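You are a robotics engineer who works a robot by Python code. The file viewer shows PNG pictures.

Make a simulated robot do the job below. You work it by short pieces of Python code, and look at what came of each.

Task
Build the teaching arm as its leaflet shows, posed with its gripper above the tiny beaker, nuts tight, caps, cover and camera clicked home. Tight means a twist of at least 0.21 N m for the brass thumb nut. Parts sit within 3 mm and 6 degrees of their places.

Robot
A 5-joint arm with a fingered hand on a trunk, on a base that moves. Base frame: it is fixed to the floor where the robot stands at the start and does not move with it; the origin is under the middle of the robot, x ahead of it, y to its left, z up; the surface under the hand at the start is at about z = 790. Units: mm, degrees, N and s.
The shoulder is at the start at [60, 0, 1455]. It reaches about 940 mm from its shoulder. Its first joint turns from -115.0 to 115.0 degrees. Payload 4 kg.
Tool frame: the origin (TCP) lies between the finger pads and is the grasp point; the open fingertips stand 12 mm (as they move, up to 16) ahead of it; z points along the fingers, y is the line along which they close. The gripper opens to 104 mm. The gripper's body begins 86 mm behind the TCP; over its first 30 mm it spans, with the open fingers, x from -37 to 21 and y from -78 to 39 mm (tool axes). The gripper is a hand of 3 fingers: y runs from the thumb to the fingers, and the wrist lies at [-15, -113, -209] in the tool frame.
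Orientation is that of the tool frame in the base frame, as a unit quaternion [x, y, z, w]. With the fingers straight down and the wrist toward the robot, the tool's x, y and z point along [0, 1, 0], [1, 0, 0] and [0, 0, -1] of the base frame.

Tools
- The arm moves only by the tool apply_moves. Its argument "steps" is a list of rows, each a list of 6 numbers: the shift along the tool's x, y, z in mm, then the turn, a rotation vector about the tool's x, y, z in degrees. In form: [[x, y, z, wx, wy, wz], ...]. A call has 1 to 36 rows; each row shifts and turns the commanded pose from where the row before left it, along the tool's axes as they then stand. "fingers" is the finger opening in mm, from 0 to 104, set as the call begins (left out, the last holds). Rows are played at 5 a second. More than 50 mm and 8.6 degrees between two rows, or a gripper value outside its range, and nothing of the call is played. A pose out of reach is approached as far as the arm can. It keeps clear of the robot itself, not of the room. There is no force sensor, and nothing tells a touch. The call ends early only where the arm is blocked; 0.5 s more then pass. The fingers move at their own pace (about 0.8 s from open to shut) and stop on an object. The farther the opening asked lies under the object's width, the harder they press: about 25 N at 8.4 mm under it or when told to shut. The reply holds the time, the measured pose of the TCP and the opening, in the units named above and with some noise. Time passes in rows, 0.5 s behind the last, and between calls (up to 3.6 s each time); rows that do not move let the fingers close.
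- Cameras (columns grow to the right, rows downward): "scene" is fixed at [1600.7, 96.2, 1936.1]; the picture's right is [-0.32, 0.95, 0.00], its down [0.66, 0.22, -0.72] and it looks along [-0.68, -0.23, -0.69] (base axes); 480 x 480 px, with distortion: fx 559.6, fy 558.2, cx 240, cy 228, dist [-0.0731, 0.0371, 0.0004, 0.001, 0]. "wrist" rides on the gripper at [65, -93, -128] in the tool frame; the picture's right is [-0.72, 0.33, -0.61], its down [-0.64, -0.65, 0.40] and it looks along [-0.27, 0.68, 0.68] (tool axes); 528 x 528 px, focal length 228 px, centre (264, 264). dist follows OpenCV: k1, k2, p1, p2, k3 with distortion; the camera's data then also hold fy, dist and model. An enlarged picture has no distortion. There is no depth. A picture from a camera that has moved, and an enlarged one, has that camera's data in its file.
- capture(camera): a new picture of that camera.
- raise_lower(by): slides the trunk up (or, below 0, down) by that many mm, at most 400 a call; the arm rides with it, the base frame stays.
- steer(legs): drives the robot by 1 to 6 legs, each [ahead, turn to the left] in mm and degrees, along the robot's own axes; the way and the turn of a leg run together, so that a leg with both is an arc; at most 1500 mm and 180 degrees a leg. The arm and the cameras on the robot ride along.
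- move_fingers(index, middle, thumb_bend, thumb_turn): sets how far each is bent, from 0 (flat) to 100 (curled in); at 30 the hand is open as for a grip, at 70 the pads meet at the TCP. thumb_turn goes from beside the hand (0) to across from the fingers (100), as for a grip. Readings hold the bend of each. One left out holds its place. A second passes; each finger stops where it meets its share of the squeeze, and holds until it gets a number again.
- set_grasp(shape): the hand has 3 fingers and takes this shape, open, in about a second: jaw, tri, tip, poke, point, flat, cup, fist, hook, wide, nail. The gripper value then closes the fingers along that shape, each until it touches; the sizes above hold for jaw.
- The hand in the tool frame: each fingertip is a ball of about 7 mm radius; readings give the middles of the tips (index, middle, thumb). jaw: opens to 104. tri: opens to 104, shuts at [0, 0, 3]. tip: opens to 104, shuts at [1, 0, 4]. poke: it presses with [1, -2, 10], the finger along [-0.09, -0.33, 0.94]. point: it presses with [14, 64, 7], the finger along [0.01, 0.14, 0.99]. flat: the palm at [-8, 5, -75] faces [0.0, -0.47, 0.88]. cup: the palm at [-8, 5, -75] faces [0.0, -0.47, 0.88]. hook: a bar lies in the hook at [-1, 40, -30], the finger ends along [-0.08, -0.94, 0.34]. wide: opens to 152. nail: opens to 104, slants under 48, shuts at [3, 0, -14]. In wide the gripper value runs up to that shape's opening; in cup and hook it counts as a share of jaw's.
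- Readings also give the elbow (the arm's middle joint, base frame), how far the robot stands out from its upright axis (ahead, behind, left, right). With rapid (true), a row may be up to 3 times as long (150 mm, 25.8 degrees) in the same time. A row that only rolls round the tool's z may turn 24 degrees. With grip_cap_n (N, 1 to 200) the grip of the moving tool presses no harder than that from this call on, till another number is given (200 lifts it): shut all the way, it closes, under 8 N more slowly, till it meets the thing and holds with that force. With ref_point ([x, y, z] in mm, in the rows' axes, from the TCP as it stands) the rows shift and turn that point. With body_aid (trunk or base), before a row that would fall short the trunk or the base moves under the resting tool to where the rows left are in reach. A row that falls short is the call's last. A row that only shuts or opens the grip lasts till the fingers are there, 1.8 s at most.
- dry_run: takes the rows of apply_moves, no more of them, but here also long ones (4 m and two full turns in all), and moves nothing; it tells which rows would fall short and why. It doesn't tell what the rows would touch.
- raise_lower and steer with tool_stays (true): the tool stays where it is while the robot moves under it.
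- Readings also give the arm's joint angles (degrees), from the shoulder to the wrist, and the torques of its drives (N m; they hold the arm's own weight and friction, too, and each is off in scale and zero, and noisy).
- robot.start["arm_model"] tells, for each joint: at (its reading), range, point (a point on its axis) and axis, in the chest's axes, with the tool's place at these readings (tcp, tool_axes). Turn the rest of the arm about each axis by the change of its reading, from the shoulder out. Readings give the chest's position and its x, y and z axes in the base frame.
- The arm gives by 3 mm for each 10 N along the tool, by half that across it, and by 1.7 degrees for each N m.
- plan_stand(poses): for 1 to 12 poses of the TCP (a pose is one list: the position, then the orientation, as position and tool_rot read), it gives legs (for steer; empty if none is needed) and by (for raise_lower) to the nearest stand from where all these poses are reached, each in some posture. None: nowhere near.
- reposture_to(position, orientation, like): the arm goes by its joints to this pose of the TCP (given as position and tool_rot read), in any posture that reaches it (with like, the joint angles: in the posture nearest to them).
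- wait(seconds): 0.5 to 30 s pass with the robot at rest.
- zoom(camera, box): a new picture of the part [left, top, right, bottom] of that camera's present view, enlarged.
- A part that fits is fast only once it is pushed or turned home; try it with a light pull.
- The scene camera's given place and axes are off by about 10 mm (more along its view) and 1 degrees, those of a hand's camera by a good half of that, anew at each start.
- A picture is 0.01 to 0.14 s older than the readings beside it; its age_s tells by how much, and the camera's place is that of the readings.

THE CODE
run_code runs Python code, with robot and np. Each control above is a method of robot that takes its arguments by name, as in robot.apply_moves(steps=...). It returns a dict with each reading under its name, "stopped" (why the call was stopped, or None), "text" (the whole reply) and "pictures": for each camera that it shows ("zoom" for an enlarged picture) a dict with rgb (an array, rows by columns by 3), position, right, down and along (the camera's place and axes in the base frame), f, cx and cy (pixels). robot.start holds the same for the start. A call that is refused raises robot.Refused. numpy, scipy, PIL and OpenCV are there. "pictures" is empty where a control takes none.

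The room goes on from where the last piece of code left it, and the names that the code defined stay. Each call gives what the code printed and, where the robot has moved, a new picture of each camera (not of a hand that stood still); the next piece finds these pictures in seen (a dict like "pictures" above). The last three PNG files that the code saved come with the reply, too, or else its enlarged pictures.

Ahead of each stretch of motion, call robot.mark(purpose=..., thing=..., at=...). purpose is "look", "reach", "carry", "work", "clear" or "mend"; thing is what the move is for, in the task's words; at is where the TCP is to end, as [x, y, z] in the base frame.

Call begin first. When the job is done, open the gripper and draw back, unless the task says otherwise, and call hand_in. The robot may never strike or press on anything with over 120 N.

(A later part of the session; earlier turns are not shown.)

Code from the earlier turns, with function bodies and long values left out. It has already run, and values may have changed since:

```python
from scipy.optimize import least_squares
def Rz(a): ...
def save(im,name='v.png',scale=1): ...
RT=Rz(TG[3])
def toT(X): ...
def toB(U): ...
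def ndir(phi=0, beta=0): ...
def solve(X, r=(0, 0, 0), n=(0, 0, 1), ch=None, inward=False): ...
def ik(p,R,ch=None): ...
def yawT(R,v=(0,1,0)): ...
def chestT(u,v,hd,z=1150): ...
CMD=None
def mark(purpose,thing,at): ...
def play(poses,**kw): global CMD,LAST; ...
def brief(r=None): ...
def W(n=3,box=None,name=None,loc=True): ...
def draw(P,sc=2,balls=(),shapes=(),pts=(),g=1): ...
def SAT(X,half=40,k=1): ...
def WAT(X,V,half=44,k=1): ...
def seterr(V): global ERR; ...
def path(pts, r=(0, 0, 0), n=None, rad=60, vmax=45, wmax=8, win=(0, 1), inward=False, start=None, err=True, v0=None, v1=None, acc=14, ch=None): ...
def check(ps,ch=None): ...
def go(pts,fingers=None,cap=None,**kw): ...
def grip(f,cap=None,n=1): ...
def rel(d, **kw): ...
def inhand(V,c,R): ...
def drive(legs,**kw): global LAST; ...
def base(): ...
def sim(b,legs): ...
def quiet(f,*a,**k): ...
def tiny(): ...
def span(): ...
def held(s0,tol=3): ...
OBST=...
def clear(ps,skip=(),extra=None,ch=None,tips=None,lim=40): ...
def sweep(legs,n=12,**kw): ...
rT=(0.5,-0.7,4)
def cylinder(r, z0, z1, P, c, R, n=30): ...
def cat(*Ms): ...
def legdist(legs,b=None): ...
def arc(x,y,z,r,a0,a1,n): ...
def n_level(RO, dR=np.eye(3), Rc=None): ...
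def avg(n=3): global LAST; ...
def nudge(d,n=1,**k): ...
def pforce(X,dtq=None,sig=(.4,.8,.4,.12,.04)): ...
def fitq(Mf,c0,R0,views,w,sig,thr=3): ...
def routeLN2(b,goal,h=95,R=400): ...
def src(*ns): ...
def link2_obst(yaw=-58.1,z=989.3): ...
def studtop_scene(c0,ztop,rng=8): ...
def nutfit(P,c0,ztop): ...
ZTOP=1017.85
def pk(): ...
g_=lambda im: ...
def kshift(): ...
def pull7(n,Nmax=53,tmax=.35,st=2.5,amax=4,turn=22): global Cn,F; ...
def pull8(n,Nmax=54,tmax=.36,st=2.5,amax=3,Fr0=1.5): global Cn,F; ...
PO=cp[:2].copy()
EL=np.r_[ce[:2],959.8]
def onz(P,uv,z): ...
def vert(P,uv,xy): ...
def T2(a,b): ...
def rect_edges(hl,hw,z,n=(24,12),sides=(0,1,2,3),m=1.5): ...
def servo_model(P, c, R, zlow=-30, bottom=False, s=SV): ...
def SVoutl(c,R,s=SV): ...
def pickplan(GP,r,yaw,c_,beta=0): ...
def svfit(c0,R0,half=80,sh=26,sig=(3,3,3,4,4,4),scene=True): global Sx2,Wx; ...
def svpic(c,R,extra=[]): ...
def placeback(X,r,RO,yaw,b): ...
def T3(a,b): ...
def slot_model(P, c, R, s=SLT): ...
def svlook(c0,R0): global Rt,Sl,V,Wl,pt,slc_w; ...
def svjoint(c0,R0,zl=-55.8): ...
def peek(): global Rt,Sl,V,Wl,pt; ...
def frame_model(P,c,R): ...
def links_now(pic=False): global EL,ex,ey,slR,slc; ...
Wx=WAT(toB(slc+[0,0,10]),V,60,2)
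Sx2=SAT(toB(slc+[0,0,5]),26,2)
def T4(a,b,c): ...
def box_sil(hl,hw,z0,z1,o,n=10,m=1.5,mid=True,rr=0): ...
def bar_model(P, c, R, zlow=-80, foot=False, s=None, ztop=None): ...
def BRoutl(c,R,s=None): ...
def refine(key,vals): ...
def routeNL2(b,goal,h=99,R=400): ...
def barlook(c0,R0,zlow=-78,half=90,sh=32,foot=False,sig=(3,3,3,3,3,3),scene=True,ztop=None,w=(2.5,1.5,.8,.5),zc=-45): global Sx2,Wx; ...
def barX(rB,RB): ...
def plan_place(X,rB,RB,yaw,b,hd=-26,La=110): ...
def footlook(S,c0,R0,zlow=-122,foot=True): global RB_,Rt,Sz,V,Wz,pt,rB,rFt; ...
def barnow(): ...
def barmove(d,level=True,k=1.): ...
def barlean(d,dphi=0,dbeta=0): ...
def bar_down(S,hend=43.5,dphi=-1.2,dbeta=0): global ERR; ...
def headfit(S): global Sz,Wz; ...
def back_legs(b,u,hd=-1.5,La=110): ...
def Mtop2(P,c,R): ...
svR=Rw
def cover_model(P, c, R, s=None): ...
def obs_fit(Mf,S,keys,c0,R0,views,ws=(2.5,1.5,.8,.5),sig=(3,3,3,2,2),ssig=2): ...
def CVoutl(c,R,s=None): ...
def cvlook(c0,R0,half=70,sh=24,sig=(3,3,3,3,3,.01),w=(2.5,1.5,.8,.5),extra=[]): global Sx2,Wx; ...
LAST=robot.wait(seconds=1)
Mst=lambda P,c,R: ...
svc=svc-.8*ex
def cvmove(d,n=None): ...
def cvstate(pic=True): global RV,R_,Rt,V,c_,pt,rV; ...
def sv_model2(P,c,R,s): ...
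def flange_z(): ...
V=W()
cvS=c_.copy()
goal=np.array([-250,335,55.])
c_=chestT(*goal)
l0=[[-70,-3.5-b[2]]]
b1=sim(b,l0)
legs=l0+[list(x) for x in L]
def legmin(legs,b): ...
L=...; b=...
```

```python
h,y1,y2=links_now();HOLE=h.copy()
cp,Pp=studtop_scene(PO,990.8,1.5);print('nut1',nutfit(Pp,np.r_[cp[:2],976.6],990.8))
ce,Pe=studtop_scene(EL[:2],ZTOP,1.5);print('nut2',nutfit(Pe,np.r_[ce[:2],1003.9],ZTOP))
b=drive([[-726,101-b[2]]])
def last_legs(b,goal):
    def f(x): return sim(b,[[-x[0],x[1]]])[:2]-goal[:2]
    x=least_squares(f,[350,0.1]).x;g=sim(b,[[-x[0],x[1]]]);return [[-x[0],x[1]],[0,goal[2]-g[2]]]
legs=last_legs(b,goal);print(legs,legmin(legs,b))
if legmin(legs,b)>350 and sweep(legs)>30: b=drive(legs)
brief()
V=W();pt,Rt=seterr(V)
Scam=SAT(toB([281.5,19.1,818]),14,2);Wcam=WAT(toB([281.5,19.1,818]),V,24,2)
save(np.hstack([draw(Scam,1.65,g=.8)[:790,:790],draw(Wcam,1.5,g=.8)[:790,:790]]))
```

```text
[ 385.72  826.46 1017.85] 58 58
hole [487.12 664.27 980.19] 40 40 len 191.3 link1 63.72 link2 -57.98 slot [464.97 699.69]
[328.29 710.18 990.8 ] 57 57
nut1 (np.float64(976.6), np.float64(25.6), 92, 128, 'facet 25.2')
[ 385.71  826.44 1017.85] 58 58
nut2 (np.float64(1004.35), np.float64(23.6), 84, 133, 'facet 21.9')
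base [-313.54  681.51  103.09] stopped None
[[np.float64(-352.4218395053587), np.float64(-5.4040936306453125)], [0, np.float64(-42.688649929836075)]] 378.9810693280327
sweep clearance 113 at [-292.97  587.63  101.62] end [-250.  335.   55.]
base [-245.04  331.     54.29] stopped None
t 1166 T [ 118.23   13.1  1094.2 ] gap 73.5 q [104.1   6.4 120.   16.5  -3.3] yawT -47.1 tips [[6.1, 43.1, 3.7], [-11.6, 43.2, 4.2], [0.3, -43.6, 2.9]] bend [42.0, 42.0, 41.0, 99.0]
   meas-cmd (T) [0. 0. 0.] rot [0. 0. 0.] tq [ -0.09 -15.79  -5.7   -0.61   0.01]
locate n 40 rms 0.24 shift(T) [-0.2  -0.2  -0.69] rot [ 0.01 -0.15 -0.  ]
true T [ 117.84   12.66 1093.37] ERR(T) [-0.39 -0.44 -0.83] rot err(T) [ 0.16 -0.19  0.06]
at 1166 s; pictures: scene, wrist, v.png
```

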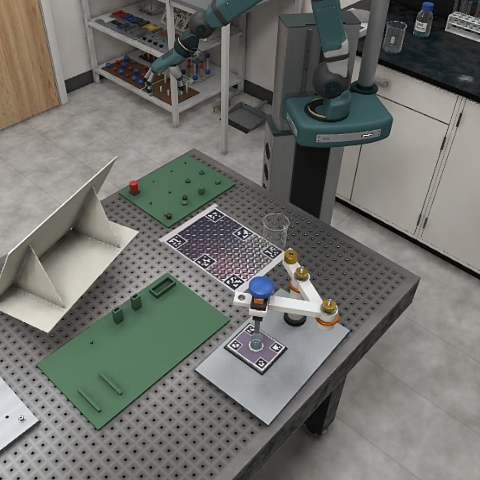

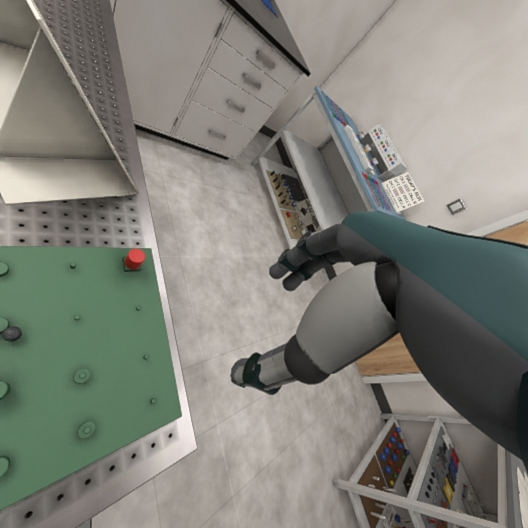

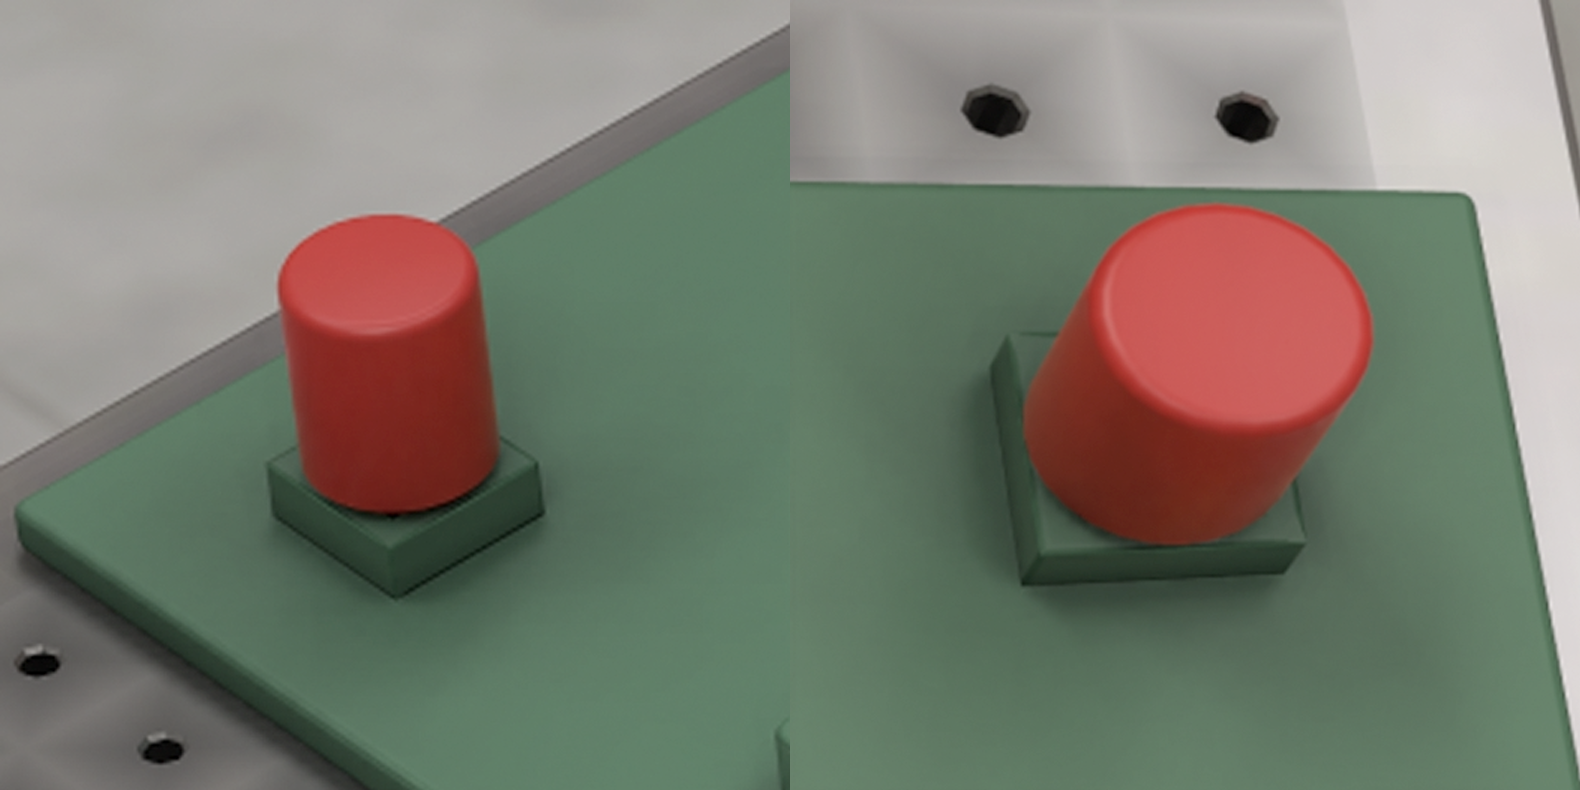

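```python
CM=dict(r=12.4,h=30.2,rp=8.0,lp=9.5)
def cam_model(P,c,R,s=None,peg=False):
    # origin: middle of the body's underside
    s=s or CM;o=R.T@(toT(P['position'])-c);a=np.degrees(np.arctan2(o[1],o[0]))
    E=[arc(0,0,.5,s['r']-.5,a-65,a+65,30),arc(0,0,s['h']-.6,s['r']-.6,a+105,a+255,36),cylinder(s['r'],3,s['h']-3,P,c,R,24)]
    if peg: E+=[arc(0,0,-s['lp']+.3,s['rp']-.3,a-60,a+60,20)]
    return cat(*E)
def CMoutl(c,R,s=None):
    s=s or CM;return [('x',toB(c+arc(0,0,z,r,0,360,60)[0]@R.T)) for z,r in((0,s['r']),(s['h'],s['r']),(-s['lp'],s['rp']))]
cmc,cmR,s_=obs_fit(cam_model,CM,['r','h'],np.array([281.5,19.1,807.5]),np.eye(3),[Scam,Wcam],sig=(3,3,3,.5,.5));CM={k:float(v) for k,v in s_.items()}
GPm=cmc+[0,0,CM['h']-9.5];rM=np.array([-2.4,.2,3.6])
OBST['camera']=(*cmc[:2],797,cmc[2]+CM['h'],13)
ERR=RT@np.array([-1.,-1.,1.])
ps=path([GPm+[-30,0,150],GPm+[0,0,70],GPm+[0,0,32]],r=rM,n=ndir(0,-.5),win=(0,.7),rad=60,v1=3)
if check(ps) and clear(ps,tips=[[6,30,4],[-11,30,4],[0,-30,3]])>8:
    play(ps,fingers=46);brief()
V=W();pt,Rt=seterr(V)
def cmlook(c0,R0,half=50,sh=18,sig=(3,3,3,3,3,.01),w=(2.5,1.5,.8,.5),extra=[],peg=False,scene=True):
    global Wx,Sx2
    Wx=WAT(toB(c0+[0,0,10]),V,half,3);Sx2=SAT(toB(c0+[0,0,8]),sh,2)
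    c,R,n,m=fitq(lambda P,c,R:cam_model(P,c,R,peg=peg),c0,R0,[Sx2,Wx] if scene else [Wx],w,sig,thr=2);print('camera',c.round(2),'tilt',np.degrees(R[:2,2]).round(2),n,m)
    B=[(pt+Rt@np.array(t),7) for t in LAST['fingertips']]
    save(np.hstack([draw(Wx,790/Wx['rgb'].shape[0],B,CMoutl(c,R)+extra,g=.8)[:790,:790],draw(Sx2,1.65,B,CMoutl(c,R)+extra,g=.8)[:790,:790]]));return c,R
c_,R_=cmlook(cmc,np.eye(3),sig=(3,3,1,.3,.3,.01))
```

```text
[281.66  18.97 807.72] tilt [ 0.17 -0.2 ] {'r': np.float64(12.9), 'h': np.float64(30.89), 'rp': 8.0, 'lp': 9.5} 190 223
rows 11 q range [91.72  6.41 99.72 -4.98 -3.26] [103.96  47.75 119.85  16.68   0.  ] ok
clear {'camera': (20, 11, 12)}
t 1169 T [282.9  23.1 863.3] gap 46.2 q [ 91.8  47.7 100.   -5.2   0. ] yawT -37.5 tips [[5.8, 30.0, 3.8], [-10.8, 29.7, 4.5], [0.5, -31.2, 3.1]] bend [52.0, 52.0, 52.0, 100.0]
   meas-cmd (T) [-1.04  1.08 -0.41] rot [ 0.01  0.02 -0.13] tq [ -0.39 -27.07  -4.62  -0.62   0.04]
locate n 28 rms 0.44 shift(T) [-1.95  0.95 -1.26] rot [ 0.25 -0.14  0.17]
true T [282.99  22.56 863.61] ERR(T) [-0.94  0.54 -0.1 ] rot err(T) [ 0.12 -0.5  -0.01]
camera [281.82  18.94 807.66] tilt [-0.38 -0.6 ] 140 157
at 1169 s; pictures: scene, wrist, v.png
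```

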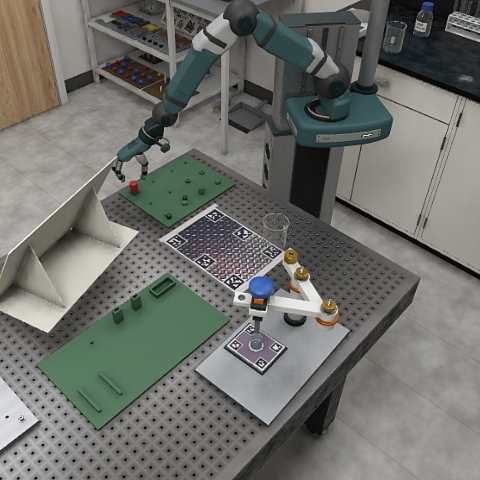

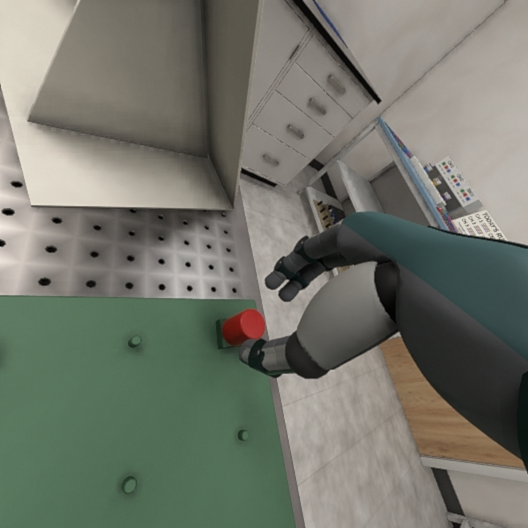

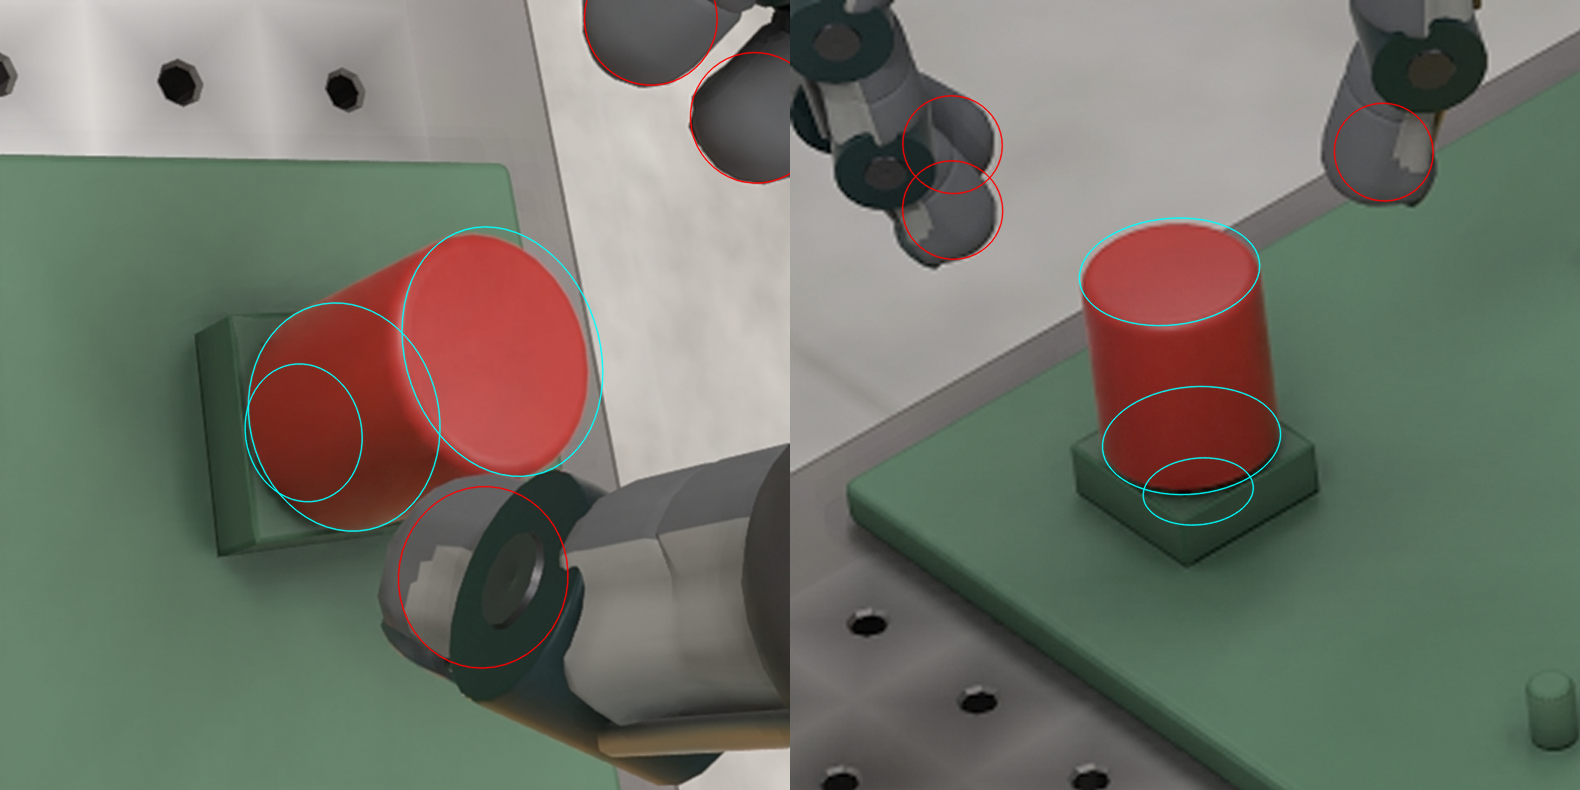

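```python
CM.update(r=12.8,h=30.3);cmc=np.array([281.75,18.95,807.8]);GPm=cmc+[0,0,20.5]
go([GPm],r=rM,vmax=13,v1=3)
V=W();pt,Rt=seterr(V);g=toT(pt+Rt@rM);print('off',g-GPm)
if np.abs((g-GPm)[:2]).max()>1.5: rel((GPm-g)*[1,1,0],vmax=4)
grip(0,10,3);LAST=robot.wait(seconds=1);brief()
V=W();pt,Rt=seterr(V);c_,R_=cmlook(cmc,np.eye(3));rC_,RC=inhand(V,c_,R_);print(rC_);s0=span()
if 26<s0<40 and np.abs(c_-cmc).max()<2.5:
    mark('carry','camera',toB(HOLE+[0,0,24]))
    rel([[0,0,12],[-4,6,55]],vmax=16,v0=3,rad=6);brief()
    V=W();pt,Rt=seterr(V);c_,R_=cmlook(toT(pt+Rt@rC_),RT.T@Rt@RC);rC_,RC=inhand(V,c_,R_);print(rC_)
```

```text
locate n 27 rms 0.51 shift(T) [-1.83  0.31 -0.2 ] rot [ 0.38 -0.21  0.27]
true T [282.82  21.3  831.1 ] ERR(T) [-1.16  0.85 -0.9 ] rot err(T) [ 0.22 -0.55  0.1 ]
off [-0.17  0.32 -0.82]
t 1173 T [282.85  21.44 831.2 ] gap 18.1 q [91.9 52.1 98.4 -8.   0. ] yawT -37.5 tips [[6.9, 15.8, 3.4], [-10.4, 17.0, 4.4], [0.0, -18.2, 2.9]] bend [63.0, 63.0, 62.0, 100.0]
   meas-cmd (T) [-1.12  0.99 -0.8 ] rot [ 0.01  0.02 -0.02] tq [ -0.39 -27.84  -4.3   -0.49  -0.02]
locate n 27 rms 0.53 shift(T) [-1.94  0.19 -0.12] rot [ 0.4  -0.25  0.26]
true T [282.98  21.18 831.28] ERR(T) [-0.99  0.73 -0.73] rot err(T) [ 0.23 -0.58  0.14]
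camera [281.42  18.97 807.86] tilt [ 0.38 -0.16] 117 143
[-2.91 -0.24 23.39]
t 1175 T [279.22  27.07 887.1 ] gap 18.1 q [ 91.6  44.1 102.1  -3.7   0.2] yawT -37.4 tips [[6.9, 15.8, 3.4], [-10.4, 17.0, 4.4], [0.0, -18.2, 2.9]] bend [63.0, 63.0, 62.0, 100.0]
   meas-cmd (T) [-0.75  0.61  0.1 ] rot [ 0.17  0.01 -0.13] tq [  0.17 -26.84  -4.36  -0.58   0.  ]
locate n 31 rms 0.46 shift(T) [-1.23  0.58 -0.18] rot [ 0.12 -0.01 -0.02]
true T [279.43  27.92 886.79] ERR(T) [-0.54  1.47 -0.21] rot err(T) [ 0.08 -0.33 -0.11]
camera [277.6   25.4  863.03] tilt [ 1.41 -0.32] 118 138
[-3.23 -0.21 23.75]
at 1175 s; pictures: scene, wrist, v.png
```

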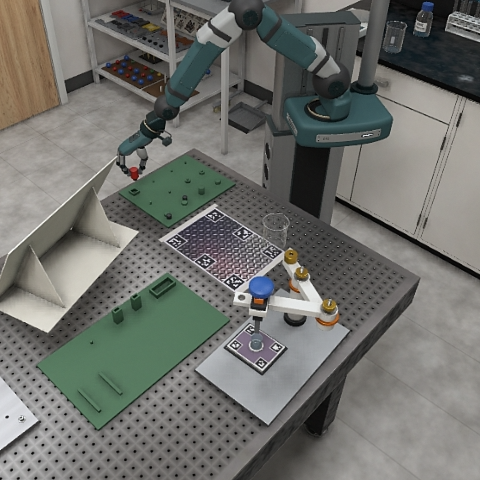

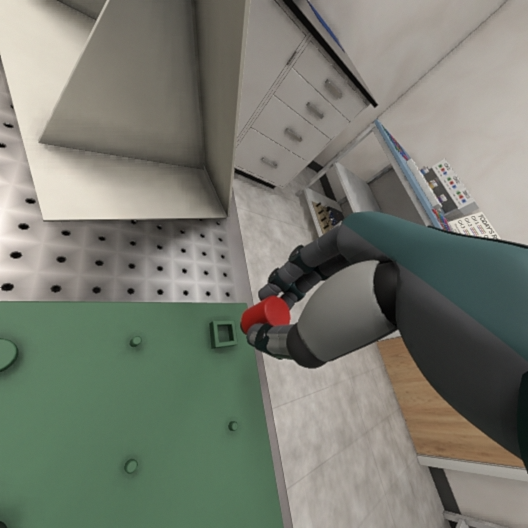

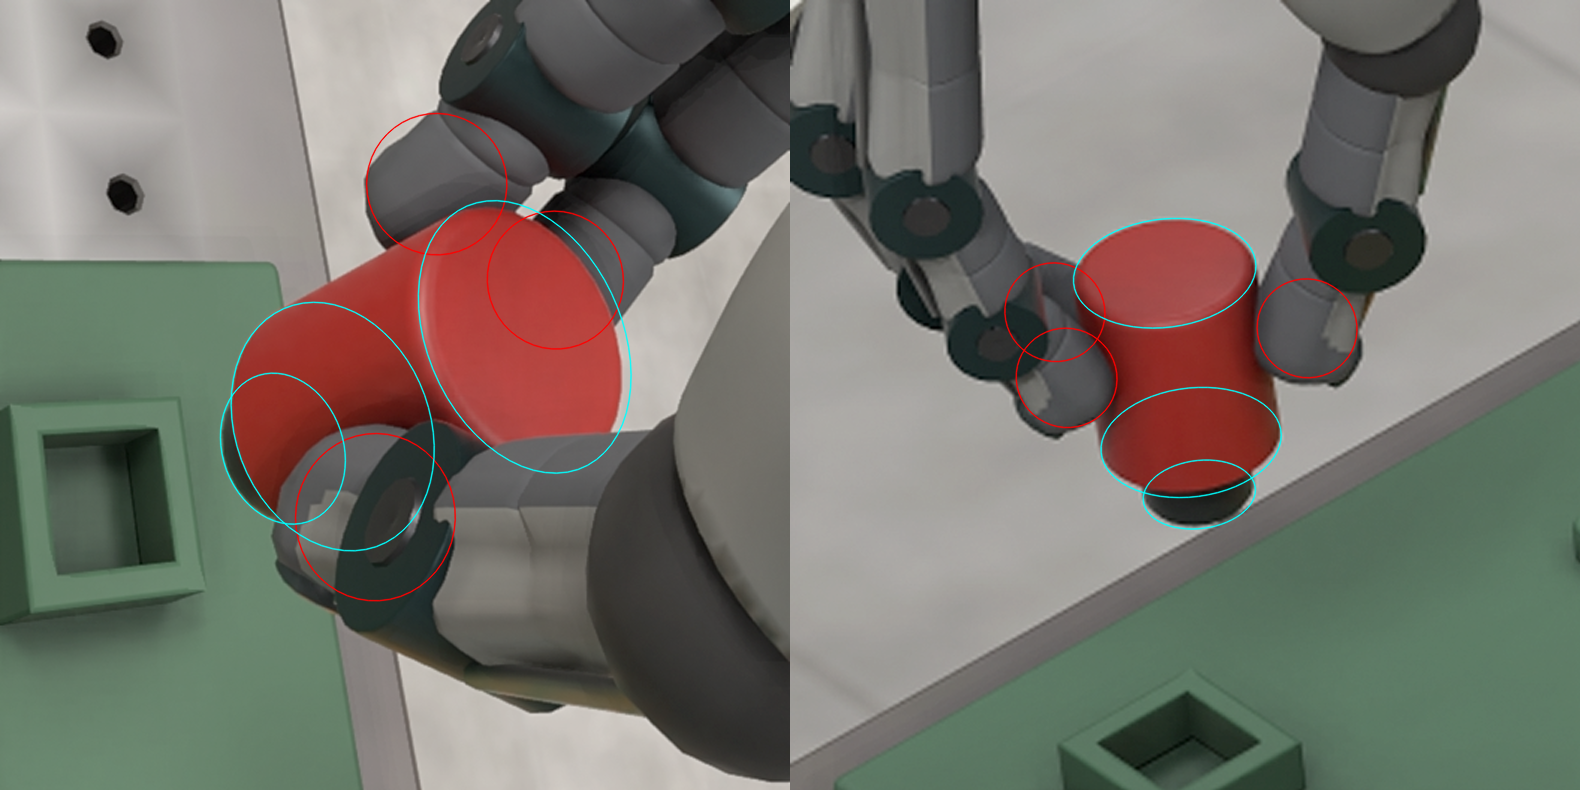

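```python
OBST['camera']=(*cmc[:2],797,807,17)
slR=Rz(y2+90);ex,ey=slR[:,0],slR[:,1];link2_obst(y2)
nC=n_level(RC,Rt@CMD[1].T);nC=(nC+ndir(0,-.5))/2;print(nC)
CMX=[[*(rC_+RC@[0,0,z]),rr] for z,rr in((-2,8),(10,12.8),(20,12.8))]
ERR=RT@np.array([-2.,-2.3,0.])
HV=HOLE+[0,0,9.5+6.5]
ps=path([[255,120,965],[380,480,1040],HV-16*ey+[0,0,30],HV-3*ey+[0,0,6],HV-.8*ey],r=rC_,n=nC,rad=70,v1=2.5,vmax=45,acc=11)
if check(ps) and clear(ps,extra=CMX)>-1 and quiet(clear,ps,extra=CMX,skip=('cover','svfl0','svfl1','svfl2','L2end','L2f0','L2f18','L2f-18','head1','head2'))>15:
    play(ps);held(s0,4);brief()
V=W();pt,Rt=seterr(V)
c_,R_=cmlook(toT(pt+Rt@rC_),RT.T@Rt@RC,peg=True,extra=[('c',[*HOLE,8.45])],half=56,sh=17);rC_,RC=inhand(V,c_,R_);print(rC_,'peg - hole',slR.T@(c_+R_@[0,0,-9.5]-HOLE))
```

```text
[-0.01 -0.02  1.  ]
rows 23 q range [33.3  18.93 56.48 -3.43 -0.  ] [ 91.61  53.63 118.79  32.64   0.48] ok
clear {'cover': (2, 23, 37), 'svstud': (26, 23, 37), 'svboss': (21, 23, 37), 'svfl0': (15, 23, 12), 'svfl1': (11, 23, 36), 'svfl2': (15, 23, 10), 'head2': (16, 23, 12), 'head1': (16, 23, 10), 'L2end': (5, 23, 35), 'L2f-18': (17, 23, 35), 'L2f0': (13, 23, 35), 'L2f18': (17, 23, 35)}
t 1180 T [ 487.95  668.89 1019.  ] gap 18.0 q [33.2 53.5 58.2 30.   0.6] yawT 20.6 tips [[6.2, 14.6, 4.1], [-11.8, 15.5, 3.4], [0.1, -18.7, 3.5]] bend [64.0, 64.0, 62.0, 100.0]
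   meas-cmd (T) [-0.26  0.2  -0.95] rot [0.04 0.05 0.  ] tq [ -0.28 -33.04  -6.18  -0.67   0.01]
locate n 96 rms 0.18 shift(T) [-2.91 -1.8  -1.81] rot [-0.02  0.07 -0.1 ]
true T [ 486.14  667.86 1018.78] ERR(T) [-2.07 -0.84 -1.16] rot err(T) [ 0.1  -0.09  0.06]
camera [487.76 664.47 994.77] tilt [0.48 0.79] 127 146
[-3.89 -0.21 23.99] peg - hole [ 0.51 -0.23  5.09]
at 1180 s; pictures: scene, wrist, v.png
```

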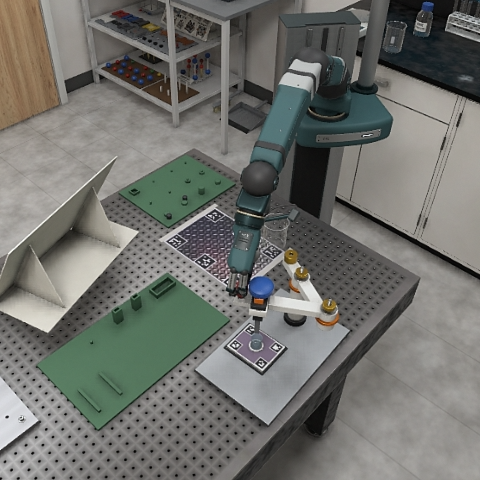

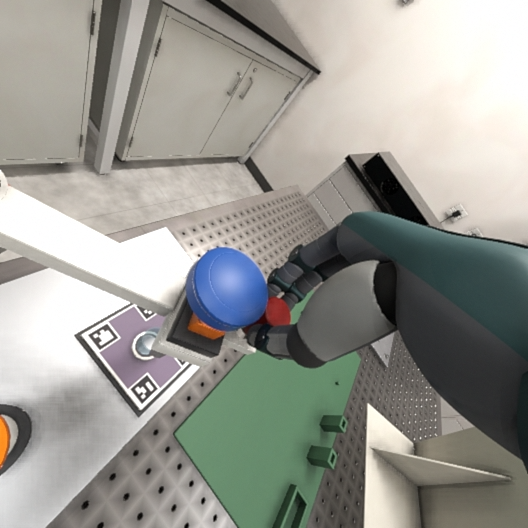

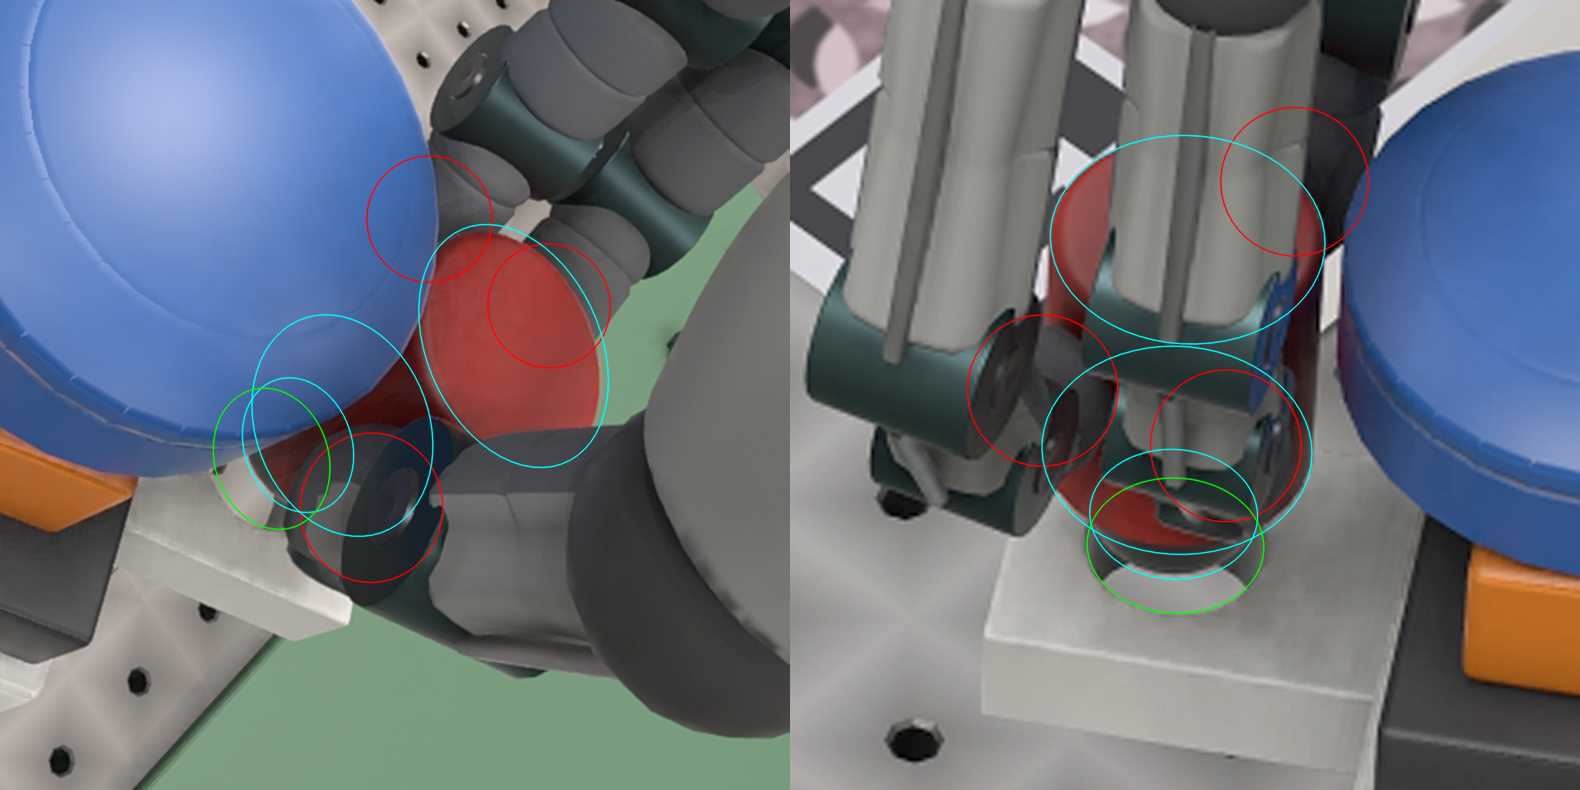

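```python
b0,_,_=avg(2)
def cmstate():
    global V,pt,Rt,c_,R_,rC_,RC
    V=quiet(W);pt,Rt=quiet(seterr,V)
    c_,R_=quiet(cmlook,toT(pt+Rt@rC_),RT.T@Rt@RC,extra=[('c',[*HOLE,8.45])],half=56,sh=17,sig=(2,2,1,2,2,.01),w=(1.5,.8,.5));rC_,RC=inhand(V,c_,R_)
    print('body - hole',(slR.T@(c_-HOLE)).round(2),'tilt',np.degrees(slR.T@R_[:,2])[:2].round(1),'in hand',rC_.round(1),'F',pforce(c_)[0].round(1),'TCP z %.2f'%toT(pt)[2],'ERR',(ERR@RT).round(1),'span %.1f'%span())
p0,R0=CMD;e=RT@(-.15*ex+.2*ey)
play([CMD]+[(p0+e+[0,0,-z],R0) for z in(2.5,5,7,9)]);cmstate()
```

```text
body - hole [-0.22 -0.33  5.94] tilt [ 0.  -0.2] in hand [-4.   0.1 23.9] F [-0.4 -0.7  0.5] TCP z 1010.02 ERR [-2.8 -1.6 -0.9] span 29.9
at 1182 s; pictures: scene, wrist, v.png
```

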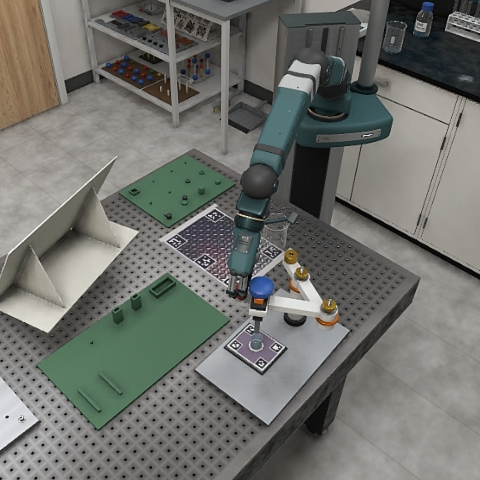

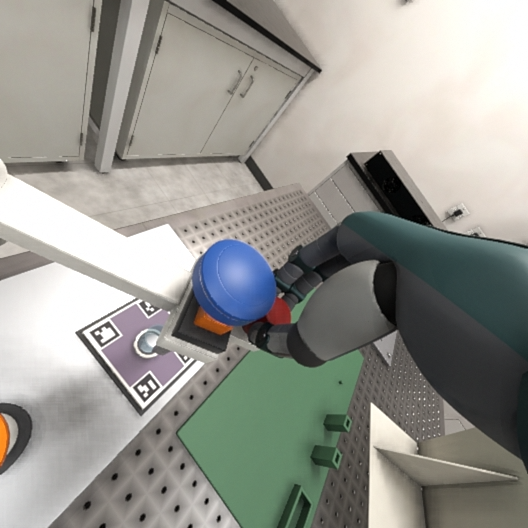

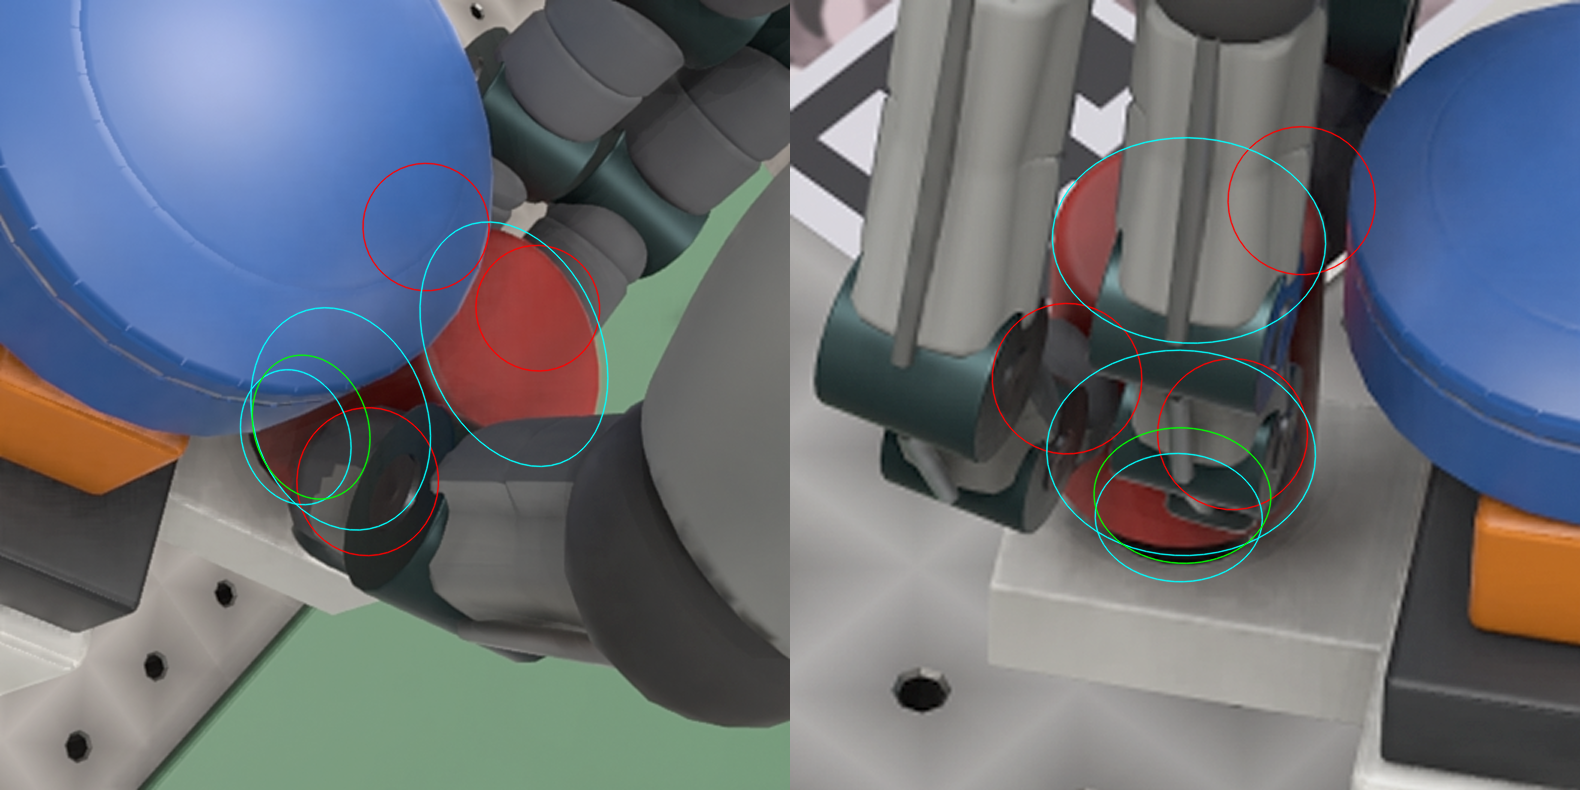

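```python
mark('work','camera',CMD[0]+ERR+[0,0,-6])
p0,R0=CMD
play([CMD]+[(p0+[0,0,-z],R0) for z in(2.5,5,7)],fingers=0,grip_cap_n=16);cmstate()
for k in range(3):
    nudge([0,0,-3.5],1);cmstate()
    if -pforce(c_)[0][2]>20 or rC_[2]<19: break
```

```text
body - hole [0.09 0.3  0.36] tilt [ 0.5 -2.1] in hand [-3.1 -0.  24. ] F [ 0.3 -0.6 -2.1] TCP z 1004.53 ERR [-2.4 -1.7  0.6] span 29.2
body - hole [ 0.24 -0.01 -0.94] tilt [-0.4 -0.6] in hand [-3.7  0.1 23.5] F [-0.2 -1.  -3.1] TCP z 1002.71 ERR [-2.5 -1.3  2.3] span 29.2
body - hole [ 0.06 -0.2  -1.58] tilt [ 0.  -0.4] in hand [-4.1 -0.4 23.2] F [  1.3  -1.4 -10.1] TCP z 1001.81 ERR [-2.3 -1.1  4.9] span 29.5
body - hole [ 0.43 -0.34 -1.87] tilt [-0.7 -0.3] in hand [-4.  -0.2 22.9] F [  2.3  -1.1 -14.4] TCP z 1001.28 ERR [-2.1 -1.1  7.8] span 29.5
at 1184 s; pictures: scene, wrist, v.png
```

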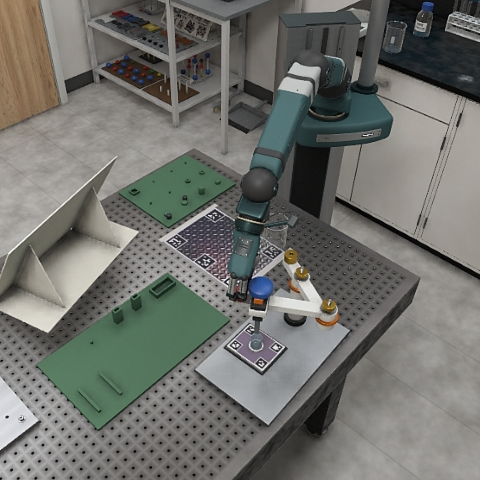

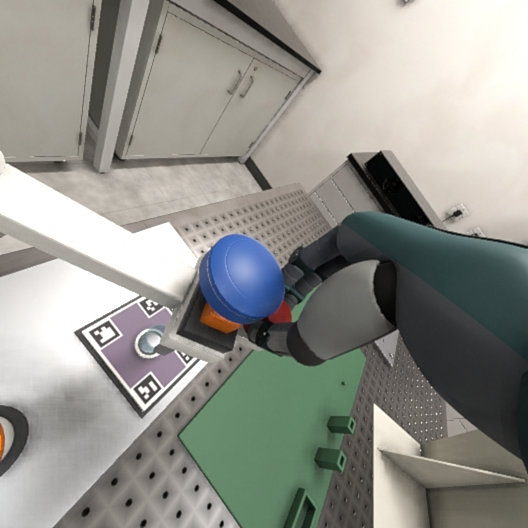

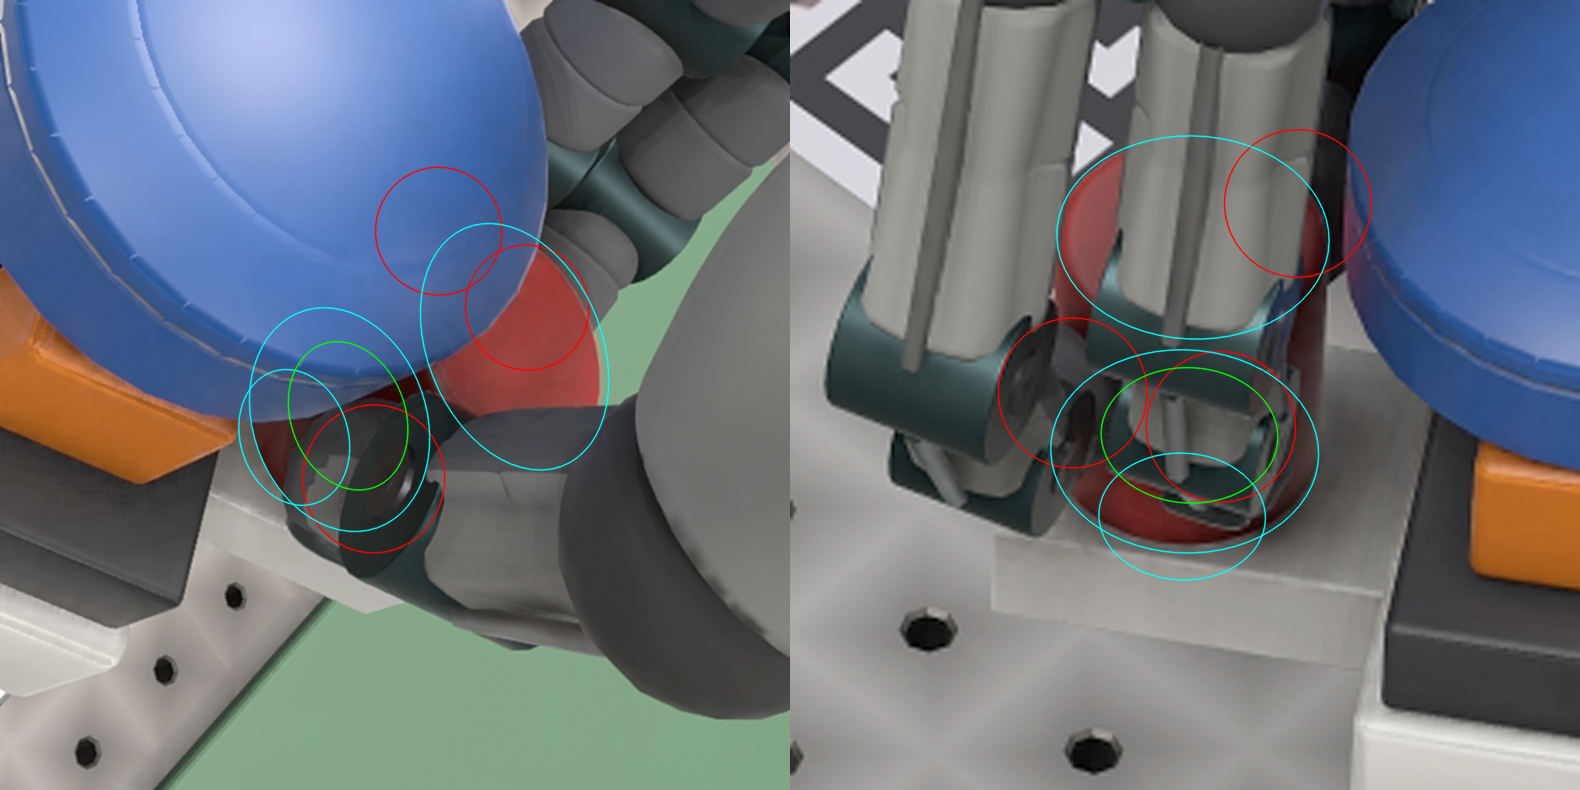

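```python
nudge([0,0,-4],1);cmstate()
Pa=SAT(toB(HOLE+[0,0,3]),11,2)
nudge([0,0,13],3);cmstate()
nudge([0,0,3.5],2);cmstate()
Pb=SAT(toB(HOLE+[0,0,3]),11,2)
save(np.hstack([draw(Pa,1.6,g=.7),draw(Pb,1.6,g=.7)]),'v.png')
```

```text
body - hole [ 0.36 -0.54 -2.33] tilt [ 0.4 -0. ] in hand [-4.  -0.5 22.5] F [  1.7  -1.8 -19.3] TCP z 1000.35 ERR [-1.8 -1.2 10.9] span 28.3
body - hole [ 0.3  -0.47 -0.93] tilt [-1.4 -0.4] in hand [-4.1  0.2 23.4] F [-0.1 -0.2 -3.3] TCP z 1002.68 ERR [-2.4 -1.4  0.2] span 29.0
body - hole [ 1.15 -0.51 -0.21] tilt [-6.1 -0.5] in hand [-3.6  1.3 23.8] F [ 0.6 -0.4  4.3] TCP z 1003.74 ERR [-2.5 -1.8 -2.2] span 29.2
at 1187 s; pictures: scene, wrist, v.png
```

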